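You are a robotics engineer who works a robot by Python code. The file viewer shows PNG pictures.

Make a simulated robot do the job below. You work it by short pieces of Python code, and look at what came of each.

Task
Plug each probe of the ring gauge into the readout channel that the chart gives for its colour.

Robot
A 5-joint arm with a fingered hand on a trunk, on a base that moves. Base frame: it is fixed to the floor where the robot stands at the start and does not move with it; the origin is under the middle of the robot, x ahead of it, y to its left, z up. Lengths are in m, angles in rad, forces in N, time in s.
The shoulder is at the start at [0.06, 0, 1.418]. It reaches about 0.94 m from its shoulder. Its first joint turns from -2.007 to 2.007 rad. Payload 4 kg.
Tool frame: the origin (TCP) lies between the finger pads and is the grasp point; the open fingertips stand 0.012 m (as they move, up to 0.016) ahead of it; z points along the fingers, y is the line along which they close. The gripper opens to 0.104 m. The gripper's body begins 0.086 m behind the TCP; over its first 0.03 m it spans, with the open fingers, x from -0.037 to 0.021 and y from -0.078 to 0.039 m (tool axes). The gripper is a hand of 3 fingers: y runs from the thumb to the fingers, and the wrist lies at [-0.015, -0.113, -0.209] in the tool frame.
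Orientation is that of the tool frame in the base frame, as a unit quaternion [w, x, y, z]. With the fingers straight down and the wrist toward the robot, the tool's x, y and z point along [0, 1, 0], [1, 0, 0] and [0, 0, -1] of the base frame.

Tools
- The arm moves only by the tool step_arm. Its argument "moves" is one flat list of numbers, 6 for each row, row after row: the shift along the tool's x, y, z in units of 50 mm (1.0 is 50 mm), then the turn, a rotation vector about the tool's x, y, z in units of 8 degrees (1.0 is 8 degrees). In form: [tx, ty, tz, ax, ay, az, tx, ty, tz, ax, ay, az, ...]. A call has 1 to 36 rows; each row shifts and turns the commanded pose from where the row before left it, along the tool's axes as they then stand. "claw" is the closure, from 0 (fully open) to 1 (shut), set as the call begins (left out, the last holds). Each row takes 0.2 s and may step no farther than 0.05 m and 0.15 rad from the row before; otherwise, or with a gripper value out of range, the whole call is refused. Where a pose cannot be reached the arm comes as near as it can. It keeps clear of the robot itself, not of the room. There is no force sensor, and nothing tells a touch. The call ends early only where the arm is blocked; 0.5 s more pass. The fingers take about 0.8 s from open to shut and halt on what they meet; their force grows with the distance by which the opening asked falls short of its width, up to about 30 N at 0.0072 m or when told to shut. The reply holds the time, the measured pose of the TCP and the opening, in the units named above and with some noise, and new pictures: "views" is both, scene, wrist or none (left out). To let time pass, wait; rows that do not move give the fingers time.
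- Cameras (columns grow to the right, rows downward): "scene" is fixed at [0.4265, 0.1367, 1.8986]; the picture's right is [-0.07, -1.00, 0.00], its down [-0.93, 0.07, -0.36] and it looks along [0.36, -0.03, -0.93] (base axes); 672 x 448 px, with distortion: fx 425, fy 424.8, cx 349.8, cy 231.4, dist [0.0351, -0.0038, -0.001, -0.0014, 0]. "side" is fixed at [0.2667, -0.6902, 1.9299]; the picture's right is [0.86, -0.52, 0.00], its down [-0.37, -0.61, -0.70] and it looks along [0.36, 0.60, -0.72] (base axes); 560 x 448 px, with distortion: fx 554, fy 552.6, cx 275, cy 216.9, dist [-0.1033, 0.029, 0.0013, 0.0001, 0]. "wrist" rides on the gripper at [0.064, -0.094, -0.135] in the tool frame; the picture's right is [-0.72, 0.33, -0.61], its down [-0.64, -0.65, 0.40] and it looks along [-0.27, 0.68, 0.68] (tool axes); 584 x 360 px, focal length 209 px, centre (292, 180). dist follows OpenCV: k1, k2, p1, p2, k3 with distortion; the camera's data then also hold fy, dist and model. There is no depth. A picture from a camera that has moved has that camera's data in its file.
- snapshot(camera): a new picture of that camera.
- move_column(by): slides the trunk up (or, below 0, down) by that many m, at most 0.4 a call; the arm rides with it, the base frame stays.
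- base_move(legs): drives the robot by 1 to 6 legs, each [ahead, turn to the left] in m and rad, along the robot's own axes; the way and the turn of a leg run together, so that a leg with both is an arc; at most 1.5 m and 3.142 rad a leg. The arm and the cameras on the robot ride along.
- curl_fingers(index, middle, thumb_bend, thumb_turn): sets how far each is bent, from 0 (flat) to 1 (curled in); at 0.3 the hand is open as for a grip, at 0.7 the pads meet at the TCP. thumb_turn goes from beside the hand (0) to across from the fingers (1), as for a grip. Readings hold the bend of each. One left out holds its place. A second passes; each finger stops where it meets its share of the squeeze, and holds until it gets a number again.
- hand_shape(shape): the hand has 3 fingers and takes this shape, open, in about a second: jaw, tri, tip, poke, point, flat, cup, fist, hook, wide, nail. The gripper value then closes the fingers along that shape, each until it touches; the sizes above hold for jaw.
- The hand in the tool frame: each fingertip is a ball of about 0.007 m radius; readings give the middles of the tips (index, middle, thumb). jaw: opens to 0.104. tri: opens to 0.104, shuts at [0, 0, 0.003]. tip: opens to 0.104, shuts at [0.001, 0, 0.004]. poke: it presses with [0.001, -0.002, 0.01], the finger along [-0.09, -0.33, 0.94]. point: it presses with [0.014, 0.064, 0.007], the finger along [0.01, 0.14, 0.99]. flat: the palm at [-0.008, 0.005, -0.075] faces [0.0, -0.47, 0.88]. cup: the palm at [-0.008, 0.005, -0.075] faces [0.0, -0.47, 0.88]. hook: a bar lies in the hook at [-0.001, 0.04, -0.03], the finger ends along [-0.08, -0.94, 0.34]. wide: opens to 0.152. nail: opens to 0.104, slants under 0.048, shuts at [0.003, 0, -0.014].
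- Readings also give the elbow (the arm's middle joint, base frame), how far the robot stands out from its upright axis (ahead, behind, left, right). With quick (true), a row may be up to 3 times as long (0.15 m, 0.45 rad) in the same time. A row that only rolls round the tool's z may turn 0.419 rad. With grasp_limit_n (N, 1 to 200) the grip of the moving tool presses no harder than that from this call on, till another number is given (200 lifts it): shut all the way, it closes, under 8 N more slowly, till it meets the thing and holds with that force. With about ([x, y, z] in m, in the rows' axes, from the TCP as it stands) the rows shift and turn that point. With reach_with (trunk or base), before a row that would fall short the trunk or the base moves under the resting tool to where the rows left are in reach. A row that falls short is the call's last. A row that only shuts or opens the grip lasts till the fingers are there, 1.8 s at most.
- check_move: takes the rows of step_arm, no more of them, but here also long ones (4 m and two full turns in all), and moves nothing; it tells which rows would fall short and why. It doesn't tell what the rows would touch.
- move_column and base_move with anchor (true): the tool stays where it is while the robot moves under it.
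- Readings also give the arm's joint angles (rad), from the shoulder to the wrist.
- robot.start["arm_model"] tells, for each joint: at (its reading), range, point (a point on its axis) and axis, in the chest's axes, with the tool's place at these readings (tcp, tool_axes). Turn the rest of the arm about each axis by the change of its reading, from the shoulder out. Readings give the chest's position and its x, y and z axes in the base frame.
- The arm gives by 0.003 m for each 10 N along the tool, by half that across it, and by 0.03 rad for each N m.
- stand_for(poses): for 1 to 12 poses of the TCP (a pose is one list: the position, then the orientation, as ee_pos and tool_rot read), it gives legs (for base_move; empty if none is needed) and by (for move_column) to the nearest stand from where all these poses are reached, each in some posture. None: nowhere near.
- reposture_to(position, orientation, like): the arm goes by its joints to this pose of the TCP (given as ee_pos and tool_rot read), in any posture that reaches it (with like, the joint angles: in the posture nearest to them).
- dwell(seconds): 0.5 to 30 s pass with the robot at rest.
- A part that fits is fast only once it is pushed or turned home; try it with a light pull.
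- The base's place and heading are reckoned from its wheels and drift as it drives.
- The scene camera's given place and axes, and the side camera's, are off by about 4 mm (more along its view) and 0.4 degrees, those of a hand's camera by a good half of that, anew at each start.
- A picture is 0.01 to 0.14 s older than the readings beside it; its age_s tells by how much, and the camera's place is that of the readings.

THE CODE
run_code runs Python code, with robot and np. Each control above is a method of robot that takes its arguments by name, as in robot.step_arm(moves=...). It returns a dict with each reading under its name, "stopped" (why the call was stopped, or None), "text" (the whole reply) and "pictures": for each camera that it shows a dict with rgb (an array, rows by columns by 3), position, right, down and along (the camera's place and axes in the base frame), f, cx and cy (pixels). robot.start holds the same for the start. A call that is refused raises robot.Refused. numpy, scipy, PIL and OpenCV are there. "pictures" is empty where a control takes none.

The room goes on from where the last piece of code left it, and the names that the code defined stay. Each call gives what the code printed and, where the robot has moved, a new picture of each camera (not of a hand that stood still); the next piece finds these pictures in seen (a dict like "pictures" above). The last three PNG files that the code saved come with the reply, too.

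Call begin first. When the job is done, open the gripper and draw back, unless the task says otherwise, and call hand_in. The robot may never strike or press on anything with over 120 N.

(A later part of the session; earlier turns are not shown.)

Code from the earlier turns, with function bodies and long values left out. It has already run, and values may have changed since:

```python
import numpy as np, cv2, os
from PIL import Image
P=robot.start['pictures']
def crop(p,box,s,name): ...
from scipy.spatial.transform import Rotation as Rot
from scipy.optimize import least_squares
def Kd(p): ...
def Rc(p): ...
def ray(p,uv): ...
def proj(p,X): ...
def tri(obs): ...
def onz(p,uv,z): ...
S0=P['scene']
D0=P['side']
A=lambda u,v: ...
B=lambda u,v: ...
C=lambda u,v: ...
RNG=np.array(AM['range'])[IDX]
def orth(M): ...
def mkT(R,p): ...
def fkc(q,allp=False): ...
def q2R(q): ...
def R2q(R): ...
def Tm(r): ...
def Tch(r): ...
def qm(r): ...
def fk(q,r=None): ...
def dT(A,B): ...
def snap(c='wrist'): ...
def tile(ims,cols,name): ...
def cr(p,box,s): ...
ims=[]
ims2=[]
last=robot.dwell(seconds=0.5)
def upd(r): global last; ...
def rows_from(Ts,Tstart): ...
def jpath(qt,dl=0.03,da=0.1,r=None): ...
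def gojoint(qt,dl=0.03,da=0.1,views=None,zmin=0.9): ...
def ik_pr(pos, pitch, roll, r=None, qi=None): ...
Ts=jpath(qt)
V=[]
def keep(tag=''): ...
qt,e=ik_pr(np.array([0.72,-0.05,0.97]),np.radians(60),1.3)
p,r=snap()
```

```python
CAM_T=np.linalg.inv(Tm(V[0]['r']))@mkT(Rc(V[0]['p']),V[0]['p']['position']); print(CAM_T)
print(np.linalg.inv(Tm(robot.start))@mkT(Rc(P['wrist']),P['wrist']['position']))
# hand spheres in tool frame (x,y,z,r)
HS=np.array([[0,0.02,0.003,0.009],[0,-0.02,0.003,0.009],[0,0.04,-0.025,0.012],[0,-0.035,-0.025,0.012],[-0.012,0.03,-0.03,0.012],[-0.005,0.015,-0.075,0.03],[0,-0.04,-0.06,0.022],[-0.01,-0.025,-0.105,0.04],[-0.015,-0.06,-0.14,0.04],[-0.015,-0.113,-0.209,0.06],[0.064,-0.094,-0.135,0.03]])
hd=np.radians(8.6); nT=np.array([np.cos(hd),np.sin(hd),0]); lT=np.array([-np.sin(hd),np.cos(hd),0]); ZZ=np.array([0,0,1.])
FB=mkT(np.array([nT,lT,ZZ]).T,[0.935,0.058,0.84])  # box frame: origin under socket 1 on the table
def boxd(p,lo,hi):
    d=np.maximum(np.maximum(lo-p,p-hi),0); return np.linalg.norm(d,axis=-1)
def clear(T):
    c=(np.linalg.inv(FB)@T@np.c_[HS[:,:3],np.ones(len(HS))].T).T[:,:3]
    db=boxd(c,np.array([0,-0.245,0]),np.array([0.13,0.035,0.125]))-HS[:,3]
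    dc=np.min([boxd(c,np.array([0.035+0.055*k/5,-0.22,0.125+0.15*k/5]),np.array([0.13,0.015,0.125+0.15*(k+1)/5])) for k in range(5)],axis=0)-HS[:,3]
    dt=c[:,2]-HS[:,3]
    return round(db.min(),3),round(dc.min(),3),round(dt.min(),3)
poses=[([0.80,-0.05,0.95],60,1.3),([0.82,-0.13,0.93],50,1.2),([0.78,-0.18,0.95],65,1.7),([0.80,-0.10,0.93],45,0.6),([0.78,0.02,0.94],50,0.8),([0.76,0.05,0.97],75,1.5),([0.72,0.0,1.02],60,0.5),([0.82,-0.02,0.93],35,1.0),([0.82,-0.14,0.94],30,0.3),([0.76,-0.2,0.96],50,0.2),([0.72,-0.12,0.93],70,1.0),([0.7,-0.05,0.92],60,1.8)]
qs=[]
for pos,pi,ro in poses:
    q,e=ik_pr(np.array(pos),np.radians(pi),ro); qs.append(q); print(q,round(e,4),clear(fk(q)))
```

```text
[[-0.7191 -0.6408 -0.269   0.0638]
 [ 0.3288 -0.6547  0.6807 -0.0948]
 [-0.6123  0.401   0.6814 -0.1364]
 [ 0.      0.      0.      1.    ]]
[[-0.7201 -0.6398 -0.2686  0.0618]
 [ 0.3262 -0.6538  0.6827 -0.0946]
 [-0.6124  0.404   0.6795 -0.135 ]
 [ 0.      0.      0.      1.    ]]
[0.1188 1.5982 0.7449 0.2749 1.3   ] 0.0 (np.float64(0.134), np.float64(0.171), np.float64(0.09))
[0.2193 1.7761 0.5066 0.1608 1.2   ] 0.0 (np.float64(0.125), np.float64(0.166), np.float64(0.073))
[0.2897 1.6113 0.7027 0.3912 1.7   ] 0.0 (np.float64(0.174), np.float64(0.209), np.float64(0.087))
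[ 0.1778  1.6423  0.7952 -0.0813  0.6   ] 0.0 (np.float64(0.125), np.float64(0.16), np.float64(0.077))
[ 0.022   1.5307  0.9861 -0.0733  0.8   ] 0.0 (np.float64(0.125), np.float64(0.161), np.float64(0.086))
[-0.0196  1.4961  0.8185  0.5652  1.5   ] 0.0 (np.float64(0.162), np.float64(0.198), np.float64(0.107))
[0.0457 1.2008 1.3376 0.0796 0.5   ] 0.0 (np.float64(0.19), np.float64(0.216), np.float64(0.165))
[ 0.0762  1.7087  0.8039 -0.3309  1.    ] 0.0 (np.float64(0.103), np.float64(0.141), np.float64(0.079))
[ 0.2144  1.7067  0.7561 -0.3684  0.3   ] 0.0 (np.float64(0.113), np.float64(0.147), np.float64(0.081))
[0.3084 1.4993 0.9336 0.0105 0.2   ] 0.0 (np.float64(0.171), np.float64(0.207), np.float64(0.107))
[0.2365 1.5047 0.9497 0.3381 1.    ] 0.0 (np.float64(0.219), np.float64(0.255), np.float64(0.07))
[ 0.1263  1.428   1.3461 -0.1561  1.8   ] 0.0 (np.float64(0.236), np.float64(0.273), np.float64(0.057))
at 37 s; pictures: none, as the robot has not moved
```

```python
ims=[]
for q in qs:
    Ts=jpath(q); c=np.array([clear(T) for T in Ts]).min(0)
    assert c.min()>0.035,c
    r=gojoint(q,zmin=0.89)
    upd(robot.dwell(seconds=0.6))
    p=keep('survey'); V[-1]['scene']=snap('scene')[0]; V[-1]['side']=snap('side')[0]
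    ct=np.linalg.inv(Tm(last))@mkT(Rc(p),p['position'])
    print(last['ee_pos'],dT(CAM_T,ct),dT(Tm(last),fk(qm(last))),last['chest position'])
    ims.append(p['rgb'])
tile(ims,3,'a.png')
```

```text
[0.8003, -0.0516, 0.9483] [0.0003 0.0001 0.0005 0.0053 0.0024 0.0037] [ 0.001  -0.0009 -0.0005 -0.0001  0.0008  0.0003] [0.0002, 0.0001, 1.4188]
[0.8193, -0.1306, 0.9291] [ 0.0001 -0.0001 -0.      0.0035  0.0001  0.0023] [ 0.0004  0.0008 -0.0014  0.      0.0025  0.0008] [0.0002, 0.0003, 1.4188]
[0.7817, -0.1786, 0.9486] [ 0.0002  0.0001 -0.0005  0.0058  0.002  -0.0022] [-0.0009 -0.0008  0.0001 -0.     -0.002  -0.0013] [0.0002, 0.0001, 1.4188]
[0.7991, -0.1018, 0.932] [-0.0022  0.0005  0.0012  0.0031  0.0031 -0.0004] [ 0.0009  0.0008 -0.0005 -0.0024 -0.0011 -0.0002] [0.0002, 0.0001, 1.4188]
[0.7789, 0.0199, 0.9396] [ 0.0008 -0.0003 -0.0005  0.0045  0.0047  0.0019] [ 0.      0.0002 -0.001  -0.0016  0.0002  0.0012] [0.0002, 0.0001, 1.4188]
[0.7599, 0.0522, 0.9687] [ 0.0001 -0.0002  0.0017  0.002   0.003   0.0013] [ 0.001  -0.0008 -0.0007  0.0017 -0.0023 -0.002 ] [0.0002, 0.0002, 1.4188]
[0.7188, -0.0007, 1.0212] [-0.0012  0.0019  0.0014  0.0057  0.0032  0.0014] [ 0.0017  0.0003  0.0002 -0.0023  0.0008 -0.0032] [0.0003, 0.0002, 1.4188]
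[0.8182, -0.0229, 0.9284] [-0.0017  0.0004  0.0006  0.0053  0.0017  0.0016] [ 0.0024 -0.0001 -0.0008 -0.0002  0.001  -0.0023] [0.0002, 0.0002, 1.4188]
[0.821, -0.1385, 0.9385] [ 0.001   0.0019 -0.0012  0.0041  0.0036  0.0008] [ 0.0001  0.0011 -0.0023 -0.0044  0.0001 -0.0021] [0.0002, 0.0002, 1.4188]
[0.7578, -0.2007, 0.9585] [-0.0017  0.002   0.0005  0.0026  0.0043  0.0034] [ 0.0007 -0.0013  0.     -0.0007  0.0011  0.0017] [0.0001, 0.0001, 1.4188]
[0.7224, -0.1203, 0.927] [ 0.0012  0.0014 -0.0006  0.0036  0.002   0.0017] [ 0.0004 -0.001  -0.0017 -0.0004  0.0003 -0.0003] [0.0002, 0.0001, 1.4188]
[0.6986, -0.0504, 0.9205] [-0.0011 -0.0003  0.0024  0.0052  0.0022  0.0003] [ 0.0016  0.0001  0.0009 -0.0016  0.001  -0.0012] [0.0002, 0.0001, 1.4188]
at 66 s; pictures: scene, wrist, side, a.png
```

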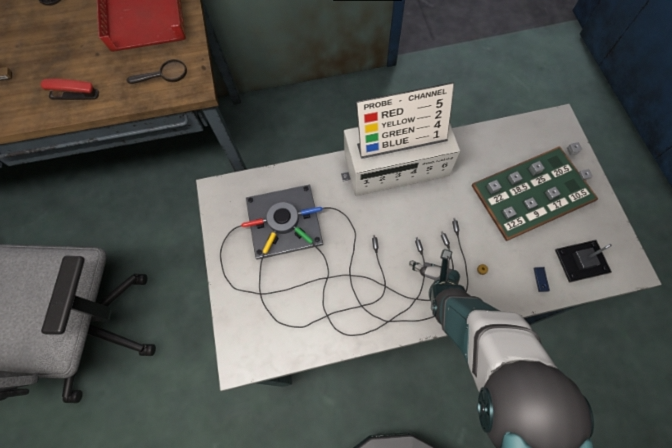

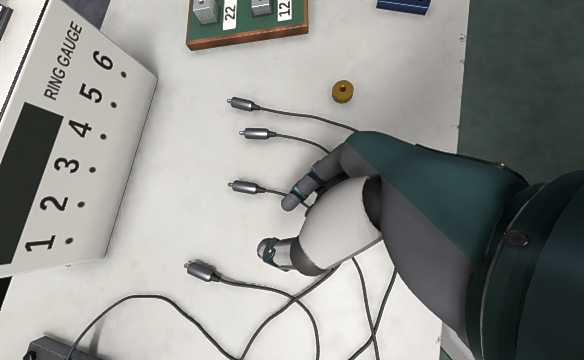

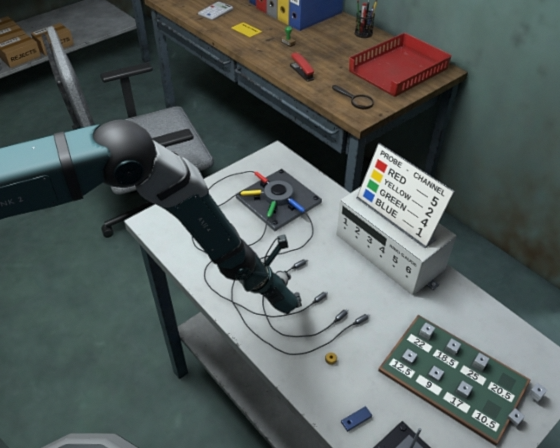

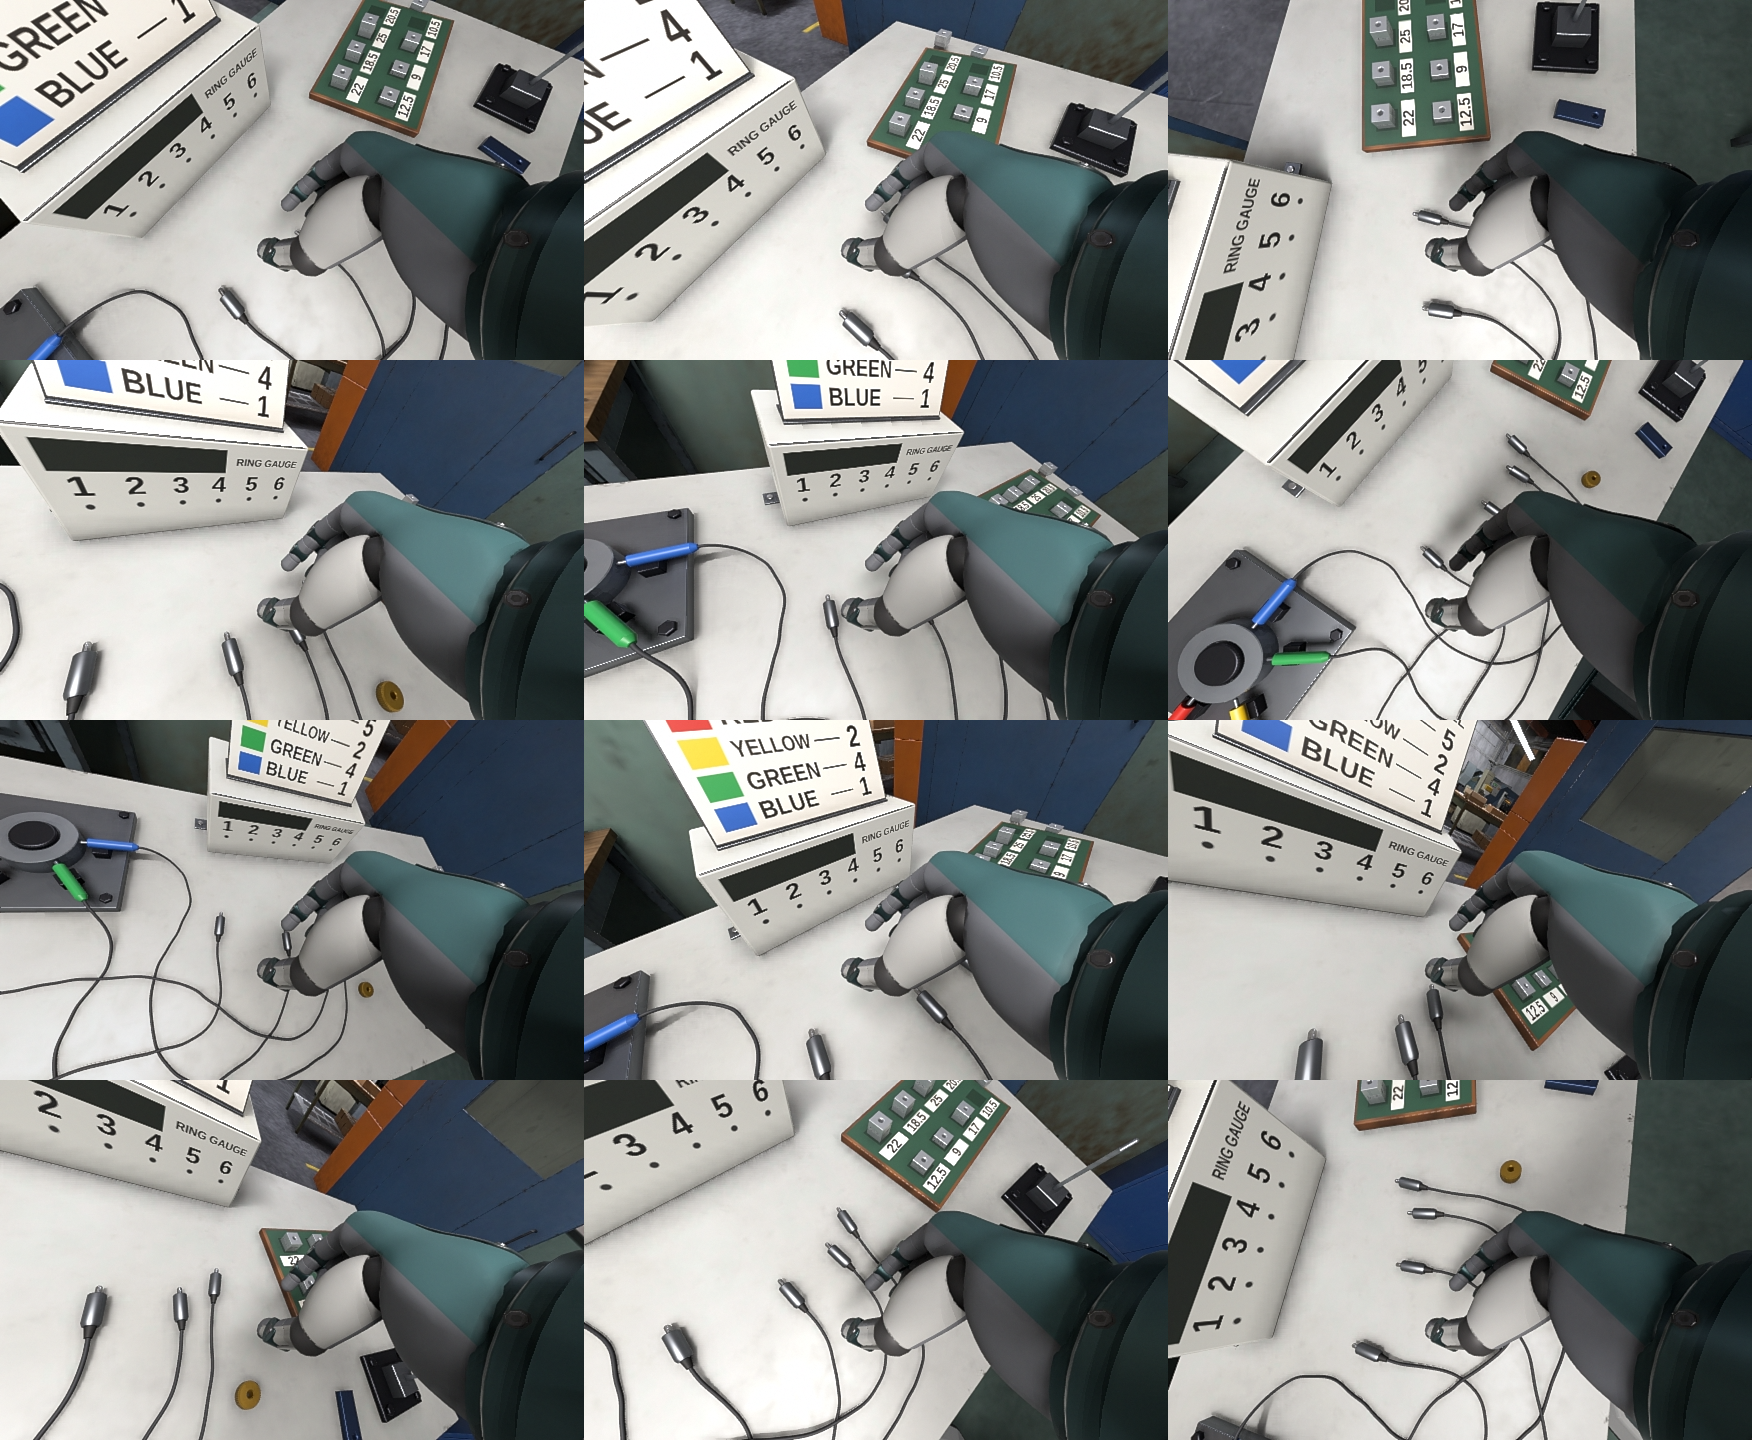

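```python
# rough picks: V index -> {hole: px}
pk={0:{1:(114.5,174),6:(224,76)},4:{1:(91,146),6:(276,137)},8:{1:(763-584,935-720),6:(899-584,874-720)},9:{1:(1207-1168,845-720),6:(1424-1168,893-720)},12:{1:(1236-1168,1321-1080),6:(1291-1168,1154-1080)}}
h1,e1=tri([(V[i]['p'],pk[i][1]) for i in pk]);h6,e6=tri([(V[i]['p'],pk[i][6]) for i in pk]);print(h1,e1,h6,e6,np.linalg.norm(h6-h1)/5)
def boxframe(h1,h6):
    l=h1-h6;l[2]=0;l/=np.linalg.norm(l);n=np.cross(l,ZZ);return mkT(np.array([n,l,ZZ]).T,h1)
FH=boxframe(h1,h6) # hole frame: origin hole 1; x into the box, y left, z up
print(FH)
def rect(p,F,y0=0.04,y1=-0.25,z0=0.085,z1=-0.05,res=0.00025,x=0):
    ys=np.arange(y0,y1,-res);zs=np.arange(z0,z1,-res);Y,Z=np.meshgrid(ys,zs)
    X=np.c_[np.full(Y.size,x),Y.ravel(),Z.ravel()]@F[:3,:3].T+F[:3,3]
    uv=projf(p,X).astype(np.float32)
    return cv2.remap(p['rgb'],uv[:,0].reshape(Y.shape),uv[:,1].reshape(Y.shape),cv2.INTER_CUBIC),ys,zs
def projf(p,X):
    K,d=Kd(p);Xc=(np.atleast_2d(X)-np.array(p['position']))@Rc(p);z=np.maximum(Xc[:,2],1e-4);x=Xc[:,0]/z;y=Xc[:,1]/z
    r2=x*x+y*y;g=1+d[0]*r2+d[1]*r2**2+d[4]*r2**3
    xd=x*g+2*d[2]*x*y+d[3]*(r2+2*x*x);yd=y*g+d[2]*(r2+2*y*y)+2*d[3]*x*y
    return np.c_[K[0,0]*xd+K[0,2],K[1,1]*yd+K[1,2]]
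tile([rect(v['p'],FH,res=0.0005)[0] for v in V],3,'a.png')
tile([cr(V[4]['p'],(40,270,130,360),8),cr(V[10]['p'],(60,190,150,280),8),cr(V[9]['p'],(10,80,100,170),8),cr(V[12]['p'],(210,80,300,170),8)],2,'b.png')
```

```text
[0.9411 0.0675 0.88  ] [0.0036, 0.0016, 0.0132, 0.0017, 0.0065] [ 0.9706 -0.1501  0.8809] [0.005, 0.0032, 0.0189, 0.0069, 0.0073] 0.04391036450065835
[[ 0.9909 -0.1345  0.      0.9411]
 [ 0.1345  0.9909  0.      0.0675]
 [-0.      0.      1.      0.88  ]
 [ 0.      0.      0.      1.    ]]
at 66 s; pictures: a.png, b.png
```

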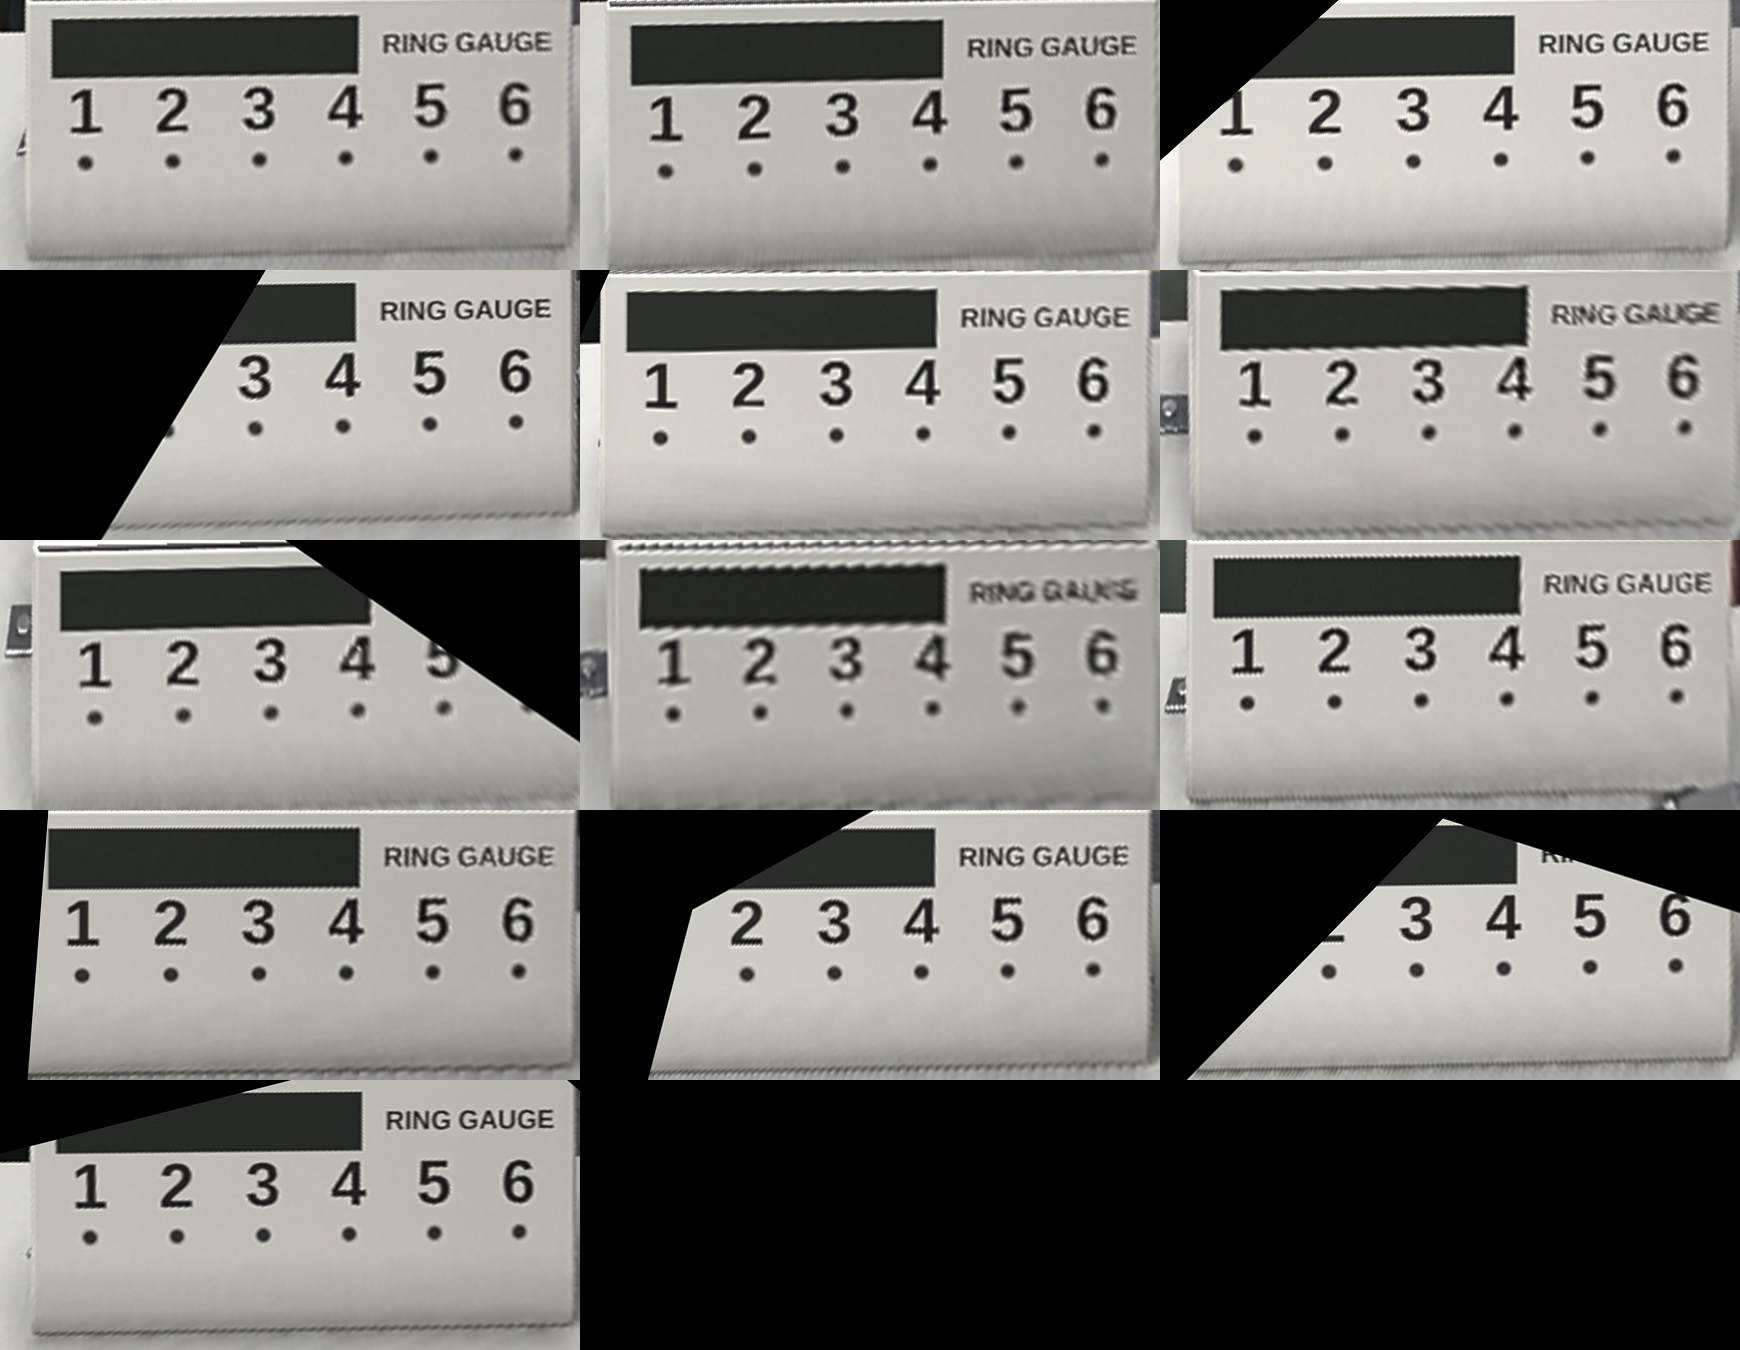

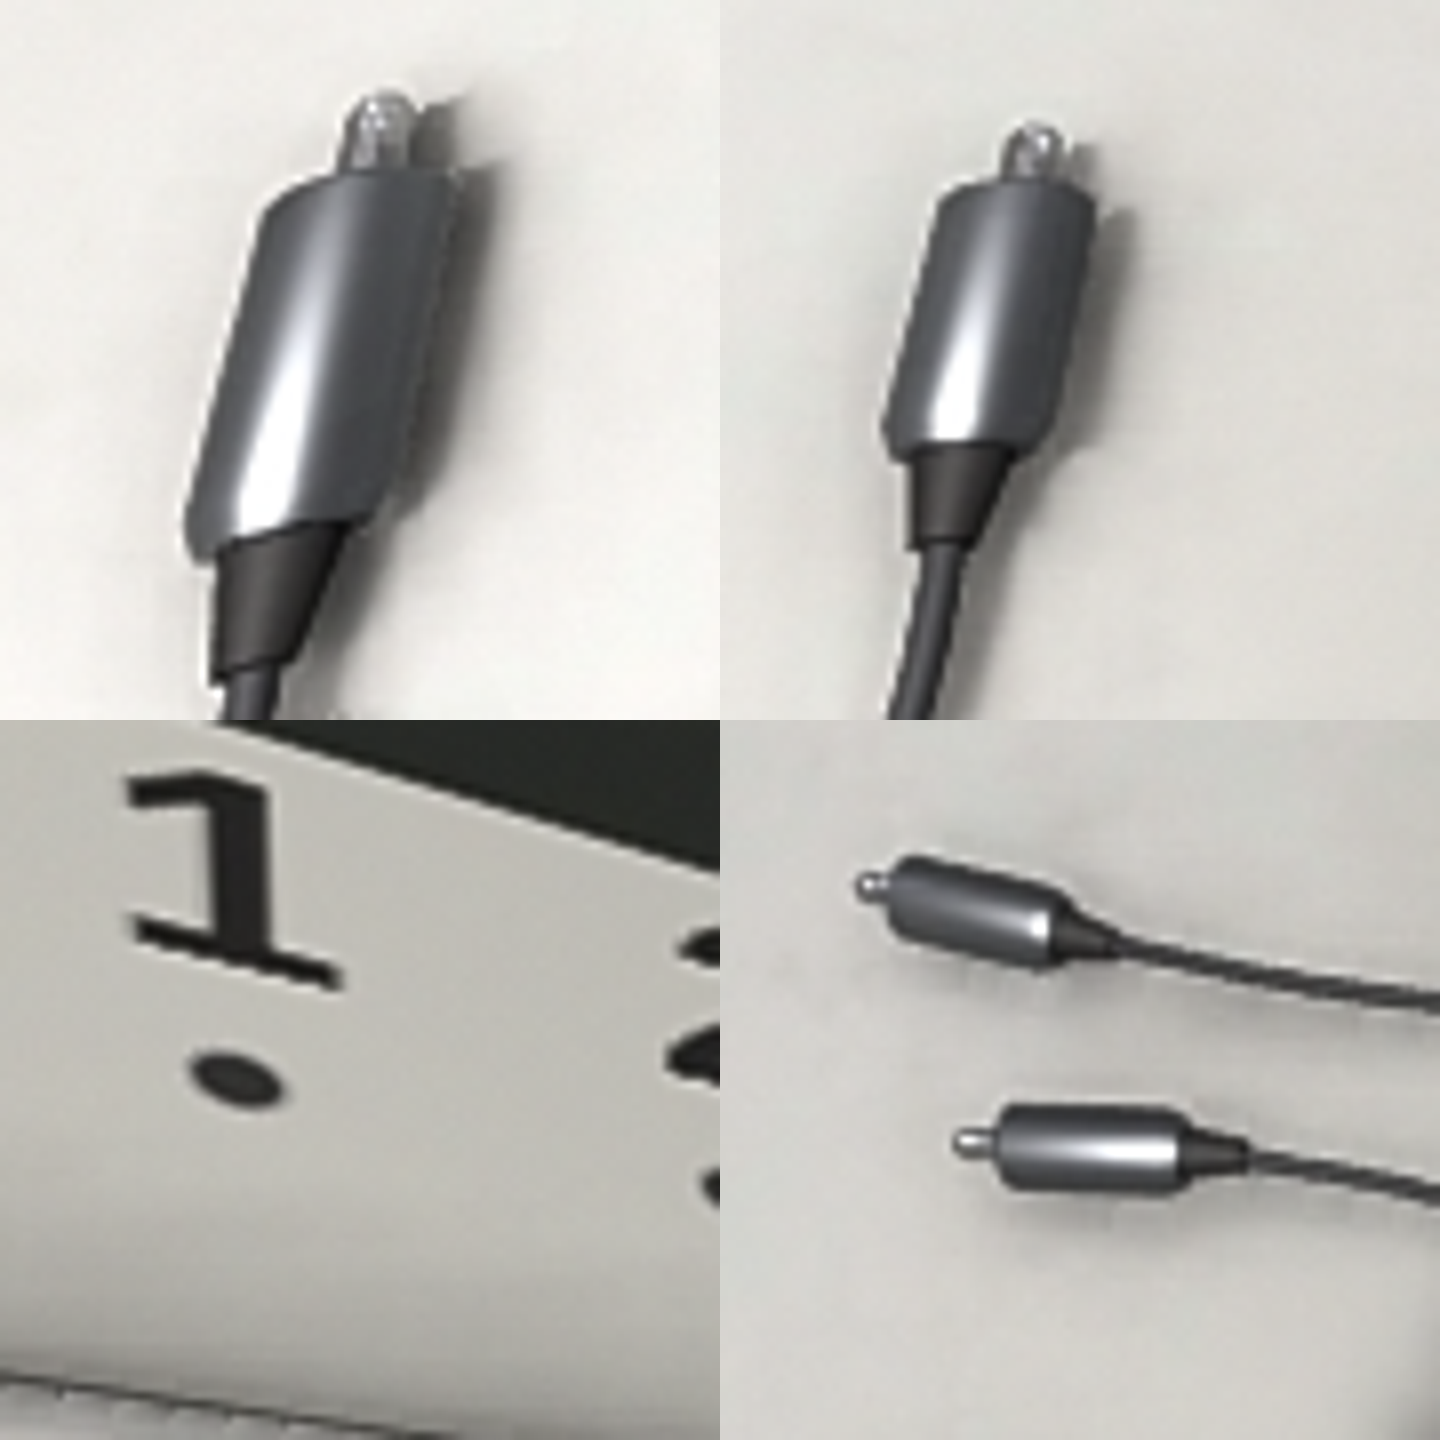

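```python
from scipy import ndimage as ndi
def f2w(F,y,z,x=0): return F[:3,:3]@np.array([x,y,z])+F[:3,3]
def inimg(p,X,m=2):
    uv=projf(p,X);h,w=p['rgb'].shape[:2]; zc=(np.atleast_2d(X)-np.array(p['position']))@Rc(p)[:,2]
    return np.all((uv[:,0]>m)&(uv[:,0]<w-1-m)&(uv[:,1]>m)&(uv[:,1]<h-1-m)&(zc>0.01))
def blob(p,F,y,z,hy,hz,area,res=0.0002,it=3,tol=0.35):
    for k in range(it):
        if not inimg(p,np.array([f2w(F,y+a*hy,z+b*hz) for a in(-1,1) for b in(-1,1)]),0): return None
        im,ys,zs=rect(p,F,y+hy,y-hy,z+hz,z-hz,res); g=im.astype(float).mean(2)
        bg=np.percentile(g,80); dk=np.clip(1-g/bg,0,1); lab,n=ndi.label(dk>0.4)
        if n==0: return None
        best=None
        for j in range(1,n+1):
            m=lab==j; a=m.sum()*res*res; c=ndi.center_of_mass(m); dd=np.hypot(c[0]-len(zs)/2,c[1]-len(ys)/2)*res
            if a>0.3*area and (best is None or dd<best[0]): best=(dd,m,a)
        if best is None: return None
        m=best[1]; edge=m[0].any() or m[-1].any() or m[:,0].any() or m[:,-1].any()
        w=np.clip(dk-0.15,0,0.55)*ndi.binary_dilation(m,iterations=5)
        y=(w.sum(0)@ys)/w.sum(); z=(w.sum(1)@zs)/w.sum()
    if edge or abs(best[2]/area-1)>tol: return None
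    return y,z,best[2]
PITCH=0.043
FE={('h',i):[-PITCH*(i-1),0.0] for i in range(1,7)}; FE.update({('d',i):[-PITCH*(i-1),0.025] for i in range(1,7)})
AREA={k:(45e-6 if k[0]=='h' else 170e-6) for k in FE}
def feats(p,F,tol=0.5,off=(0,0)):
    o={}
    for k,(y,z) in FE.items():
        b=blob(p,F,y+off[0],z+off[1],*((0.009,0.009) if k[0]=='h' else (0.015,0.0155)),AREA[k],tol=tol)
        if b: o[k]=(projf(p,f2w(F,b[0],b[1]))[0],b)
    return o
OB=[feats(v['p'],FH,off=(-0.002,0.002)) for v in V]
print([len(o) for o in OB])
for k in FE:
    X,e=tri([(v['p'],o[k][0]) for v,o in zip(V,OB) if k in o]); print(k,X,len(e),max(e),np.median([o[k][1][2] for o in OB if k in o])*1e6)
```

```text
[12, 12, 11, 8, 12, 12, 9, 12, 12, 12, 9, 7, 12]
('h', 1) [0.9323 0.061  0.8913] 10 0.0027 36.36000000000001
('h', 2) [0.9389 0.0194 0.8911] 11 0.0028 35.44
('h', 3) [ 0.9466 -0.0222  0.8903] 13 0.0026 34.800000000000004
('h', 4) [ 0.9534 -0.064   0.89  ] 13 0.0026 34.160000000000004
('h', 5) [ 0.9602 -0.1059  0.8897] 13 0.0027 33.24000000000001
('h', 6) [ 0.9678 -0.1479  0.8888] 12 0.0025 32.900000000000006
('d', 1) [0.9331 0.0611 0.9144] 9 0.0026 143.4
('d', 2) [0.9391 0.0193 0.9156] 10 0.0025 167.51999999999998
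('d', 3) [ 0.9469 -0.0229  0.9151] 13 0.0026 164.20000000000005
('d', 4) [ 0.9537 -0.0647  0.9147] 13 0.0026 169.96
('d', 5) [ 0.961  -0.1057  0.9145] 12 0.0025 175.44000000000003
('d', 6) [ 0.968  -0.1474  0.9134] 11 0.0025 175.44000000000003
at 66 s; pictures: none, as the robot has not moved
```

```python
def expT(x): return mkT(Rot.from_rotvec(x[3:]).as_matrix(),x[:3])
def camT(p): return mkT(Rc(p),p['position'])
def withT(p,T): 
    q=dict(p);q['position']=T[:3,3].copy();q['right']=T[:3,0].copy();q['down']=T[:3,1].copy();q['along']=T[:3,2].copy();return q
def yawF(x): return mkT(Rot.from_rotvec([0,0,x[3]]).as_matrix(),x[:3])
def ba(src,pervw=None,fitf=False):
    base=[camT(v['p']) if src=='cam' else (Tm(v['r'])@CAM_T if src=='tcp' else fk(qm(v['r']),v['r'])@CAM_T) for v in V[:len(OB)]]
    def un(x):
        F=yawF(x[6:10]);fe={('h',i):(-x[10]*(i-1),0) for i in range(1,7)}
        fe.update({('d',i):(-x[10]*(i-1)+x[9+2*i],0.025+x[10+2*i]) for i in range(1,7)});return F,fe
    def f(x):
        F,fe=un(x);res=[]
        for j,(v,o) in enumerate(zip(V,OB)):
            T=base[j]@expT(x[:6])
            if pervw: T=T@expT(x[24+6*j:30+6*j])
            p=withT(v['p'],T)
            if fitf: p['f']=p['f']+x[23]
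            ks=list(o); res.append(((projf(p,np.array([f2w(F,*fe[k]) for k in ks]))-np.array([o[k][0] for k in ks]))/0.1).ravel())
        res.append([x[23]])
        if pervw: res.append((x[24:].reshape(-1,6)/np.array([pervw[0]]*3+[pervw[1]]*3)).ravel())
        return np.concatenate(res)
    x0=np.zeros(24+(6*len(OB) if pervw else 0));x0[6:11]=[0.932,0.061,0.89,0.16,0.0425]
    s=least_squares(f,x0,x_scale=0.001); n=2*sum(len(o) for o in OB)
    sd=np.sqrt(np.diag(np.linalg.inv(s.jac.T@s.jac)))
    print(src,pervw,'rms px',np.sqrt(np.mean(s.fun[:n]**2))*0.1,'HE',s.x[:6],'F',s.x[6:11],'f',s.x[23],'\n   sd',sd[:11])
    if pervw: print('   per view rms',np.sqrt((s.x[24:].reshape(-1,6)**2).mean(0)))
    return s,un(s.x)
for src in('cam','tcp','fk'): ba(src)
s,(F1,fe1)=ba('cam',(0.0005,0.001))
```

```text
cam None rms px 0.5603268106217234 HE [ 0.0035 -0.0004  0.002   0.0005 -0.0016 -0.0039] F [0.9305 0.0581 0.8907 0.1611 0.042 ] f 0.0 
   sd [0.0001 0.0001 0.0001 0.0002 0.0002 0.0002 0.0001 0.     0.0001 0.0003 0.    ]
tcp None rms px 0.3768380328991043 HE [-0.0001 -0.0024  0.0023 -0.0019  0.0069 -0.0068] F [0.9328 0.0595 0.8893 0.1614 0.0421] f 0.0 
   sd [0.0001 0.0001 0.0001 0.0002 0.0002 0.0002 0.0001 0.     0.0001 0.0003 0.    ]
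fk None rms px 0.43054334518525145 HE [-0.0009 -0.0025 -0.0003 -0.0056  0.0124 -0.0018] F [0.9331 0.0596 0.8919 0.1522 0.0421] f 0.0 
   sd [0.0001 0.0001 0.0001 0.0002 0.0002 0.0002 0.0001 0.     0.0001 0.0003 0.    ]
cam (0.0005, 0.001) rms px 0.0408998445530564 HE [ 0.0018 -0.0001  0.0016  0.0013  0.0033 -0.0021] F [0.9316 0.0582 0.8904 0.1583 0.0421] f 8.938009848296025e-19 
   sd [0.0006 0.0004 0.0008 0.0009 0.0009 0.0013 0.0008 0.0005 0.0009 0.0015 0.0001]
   per view rms [0.0006 0.0004 0.0005 0.0007 0.0007 0.0006]
at 66 s; pictures: none, as the robot has not moved
```

```python
PITCH=0.042
sc=PITCH/s.x[10]
FE={k:[v[0]*sc,v[1]*sc] for k,v in fe1.items()}
AREA={('h',i):34e-6 for i in range(1,7)}; AREA.update({('d',i):a*1e-6 for i,a in zip(range(1,7),[143,167,164,170,175,175])})
def fuse(r,p=None):
    # mean tool pose from TCP reading, joint FK
    A_=Tm(r); return A_@expT(0.35*dT(A_,fk(qm(r),r)))
def ba2(Vs,OBs):
    n=len(Vs)
    def f(x):
        F=yawF(x[6:10]);HE=CAM_T@expT(x[:6]);G=CAM_T@expT(x[10:16]);res=[]
        fe={k:(FE[k][0]+(x[16+2*(k[1]-1)] if k[0]=='d' else 0),FE[k][1]+(x[17+2*(k[1]-1)] if k[0]=='d' else 0)) for k in FE}
        for j,(v,o) in enumerate(zip(Vs,OBs)):
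            T=Tm(v['r'])@expT(x[28+6*j:34+6*j]); p=withT(v['p'],T@HE); ks=list(o)
            res.append(((projf(p,np.array([f2w(F,*fe[k]) for k in ks]))-np.array([o[k][0] for k in ks]))/0.06).ravel())
            sg=np.array([.0007]*3+[.0015]*3)
            res.append(x[28+6*j:34+6*j]/sg); res.append(dT(T,fk(qm(v['r']),v['r']))/(1.5*sg)); res.append(dT(T@G,camT(v['p']))/(1.2*sg))
        f.out=(F,HE,G,fe); return np.concatenate(res)
    x0=np.zeros(28+6*n);x0[6:10]=[0.932,0.059,0.89,0.16]
    s=least_squares(f,x0,x_scale=0.001); f(s.x)
    print('sd',np.sqrt(np.diag(np.linalg.inv(s.jac.T@s.jac)))[:10],'rms',np.sqrt(np.mean(s.fun**2)))
    Ts=[Tm(v['r'])@expT(s.x[28+6*j:34+6*j]) for j,v in enumerate(Vs)]
    return f.out,Ts
OB=[feats(v['p'],F1,tol=0.3) for v in V]
(FH,HE,GIV,fe),Ts=ba2(V,OB); FE={k:list(v) for k,v in fe.items()}
print(FH,HE,GIV,dT(GIV,HE),sep='\n')
for v,T in zip(V,Ts):
    v['T']=T; v['pc']=withT(v['p'],T@HE)
print('tcp resid',np.array([dT(v['T'],Tm(v['r'])) for v in V]).std(0))
print('fk resid',np.array([dT(v['T'],fk(qm(v['r']),v['r'])) for v in V]).std(0))
print('cam resid',np.array([dT(v['T']@GIV,camT(v['p'])) for v in V]).std(0))
def top(p,c,z,hw=0.05,res=0.0002,F=None):
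    F=FH if F is None else F
    a=np.arange(hw,-hw,-res);X,Y=np.meshgrid(a,a,indexing='ij')
    Pw=np.array([c[0],c[1],z])+X.ravel()[:,None]*F[:3,0]+Y.ravel()[:,None]*F[:3,1]
    uv=projf(p,Pw).astype(np.float32)
    return cv2.remap(p['rgb'],uv[:,0].reshape(X.shape),uv[:,1].reshape(X.shape),cv2.INTER_CUBIC)
tile([top(v['pc'],(0.785,0.045),0.852,0.04) for v in V],5,'a.png')
tile([rect(v['pc'],FH,res=0.0005,z1=-0.06)[0] for v in V],3,'b.png')
```

```text
sd [0.0005 0.0003 0.0007 0.0007 0.0008 0.0011 0.0005 0.0003 0.0006 0.0012] rms 0.6584564890113735
[[ 0.9873 -0.1586  0.      0.9323]
 [ 0.1586  0.9873  0.      0.0591]
 [ 0.      0.      1.      0.8903]
 [ 0.      0.      0.      1.    ]]
[[-0.7167 -0.6434 -0.2691  0.0624]
 [ 0.3267 -0.6506  0.6855 -0.0929]
 [-0.6162  0.4033  0.6765 -0.1347]
 [ 0.      0.      0.      1.    ]]
[[-0.7192 -0.6408 -0.2684  0.0633]
 [ 0.3263 -0.6526  0.6839 -0.0949]
 [-0.6134  0.4043  0.6784 -0.1355]
 [ 0.      0.      0.      1.    ]]
[ 0.0008 -0.0004  0.0021  0.0014  0.0022 -0.0031]
tcp resid [0.0004 0.0006 0.0007 0.0013 0.0011 0.0012]
fk resid [0.0006 0.0008 0.0003 0.0008 0.0011 0.0008]
cam resid [0.0007 0.0007 0.0005 0.001  0.0009 0.0009]
at 66 s; pictures: a.png, b.png
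```

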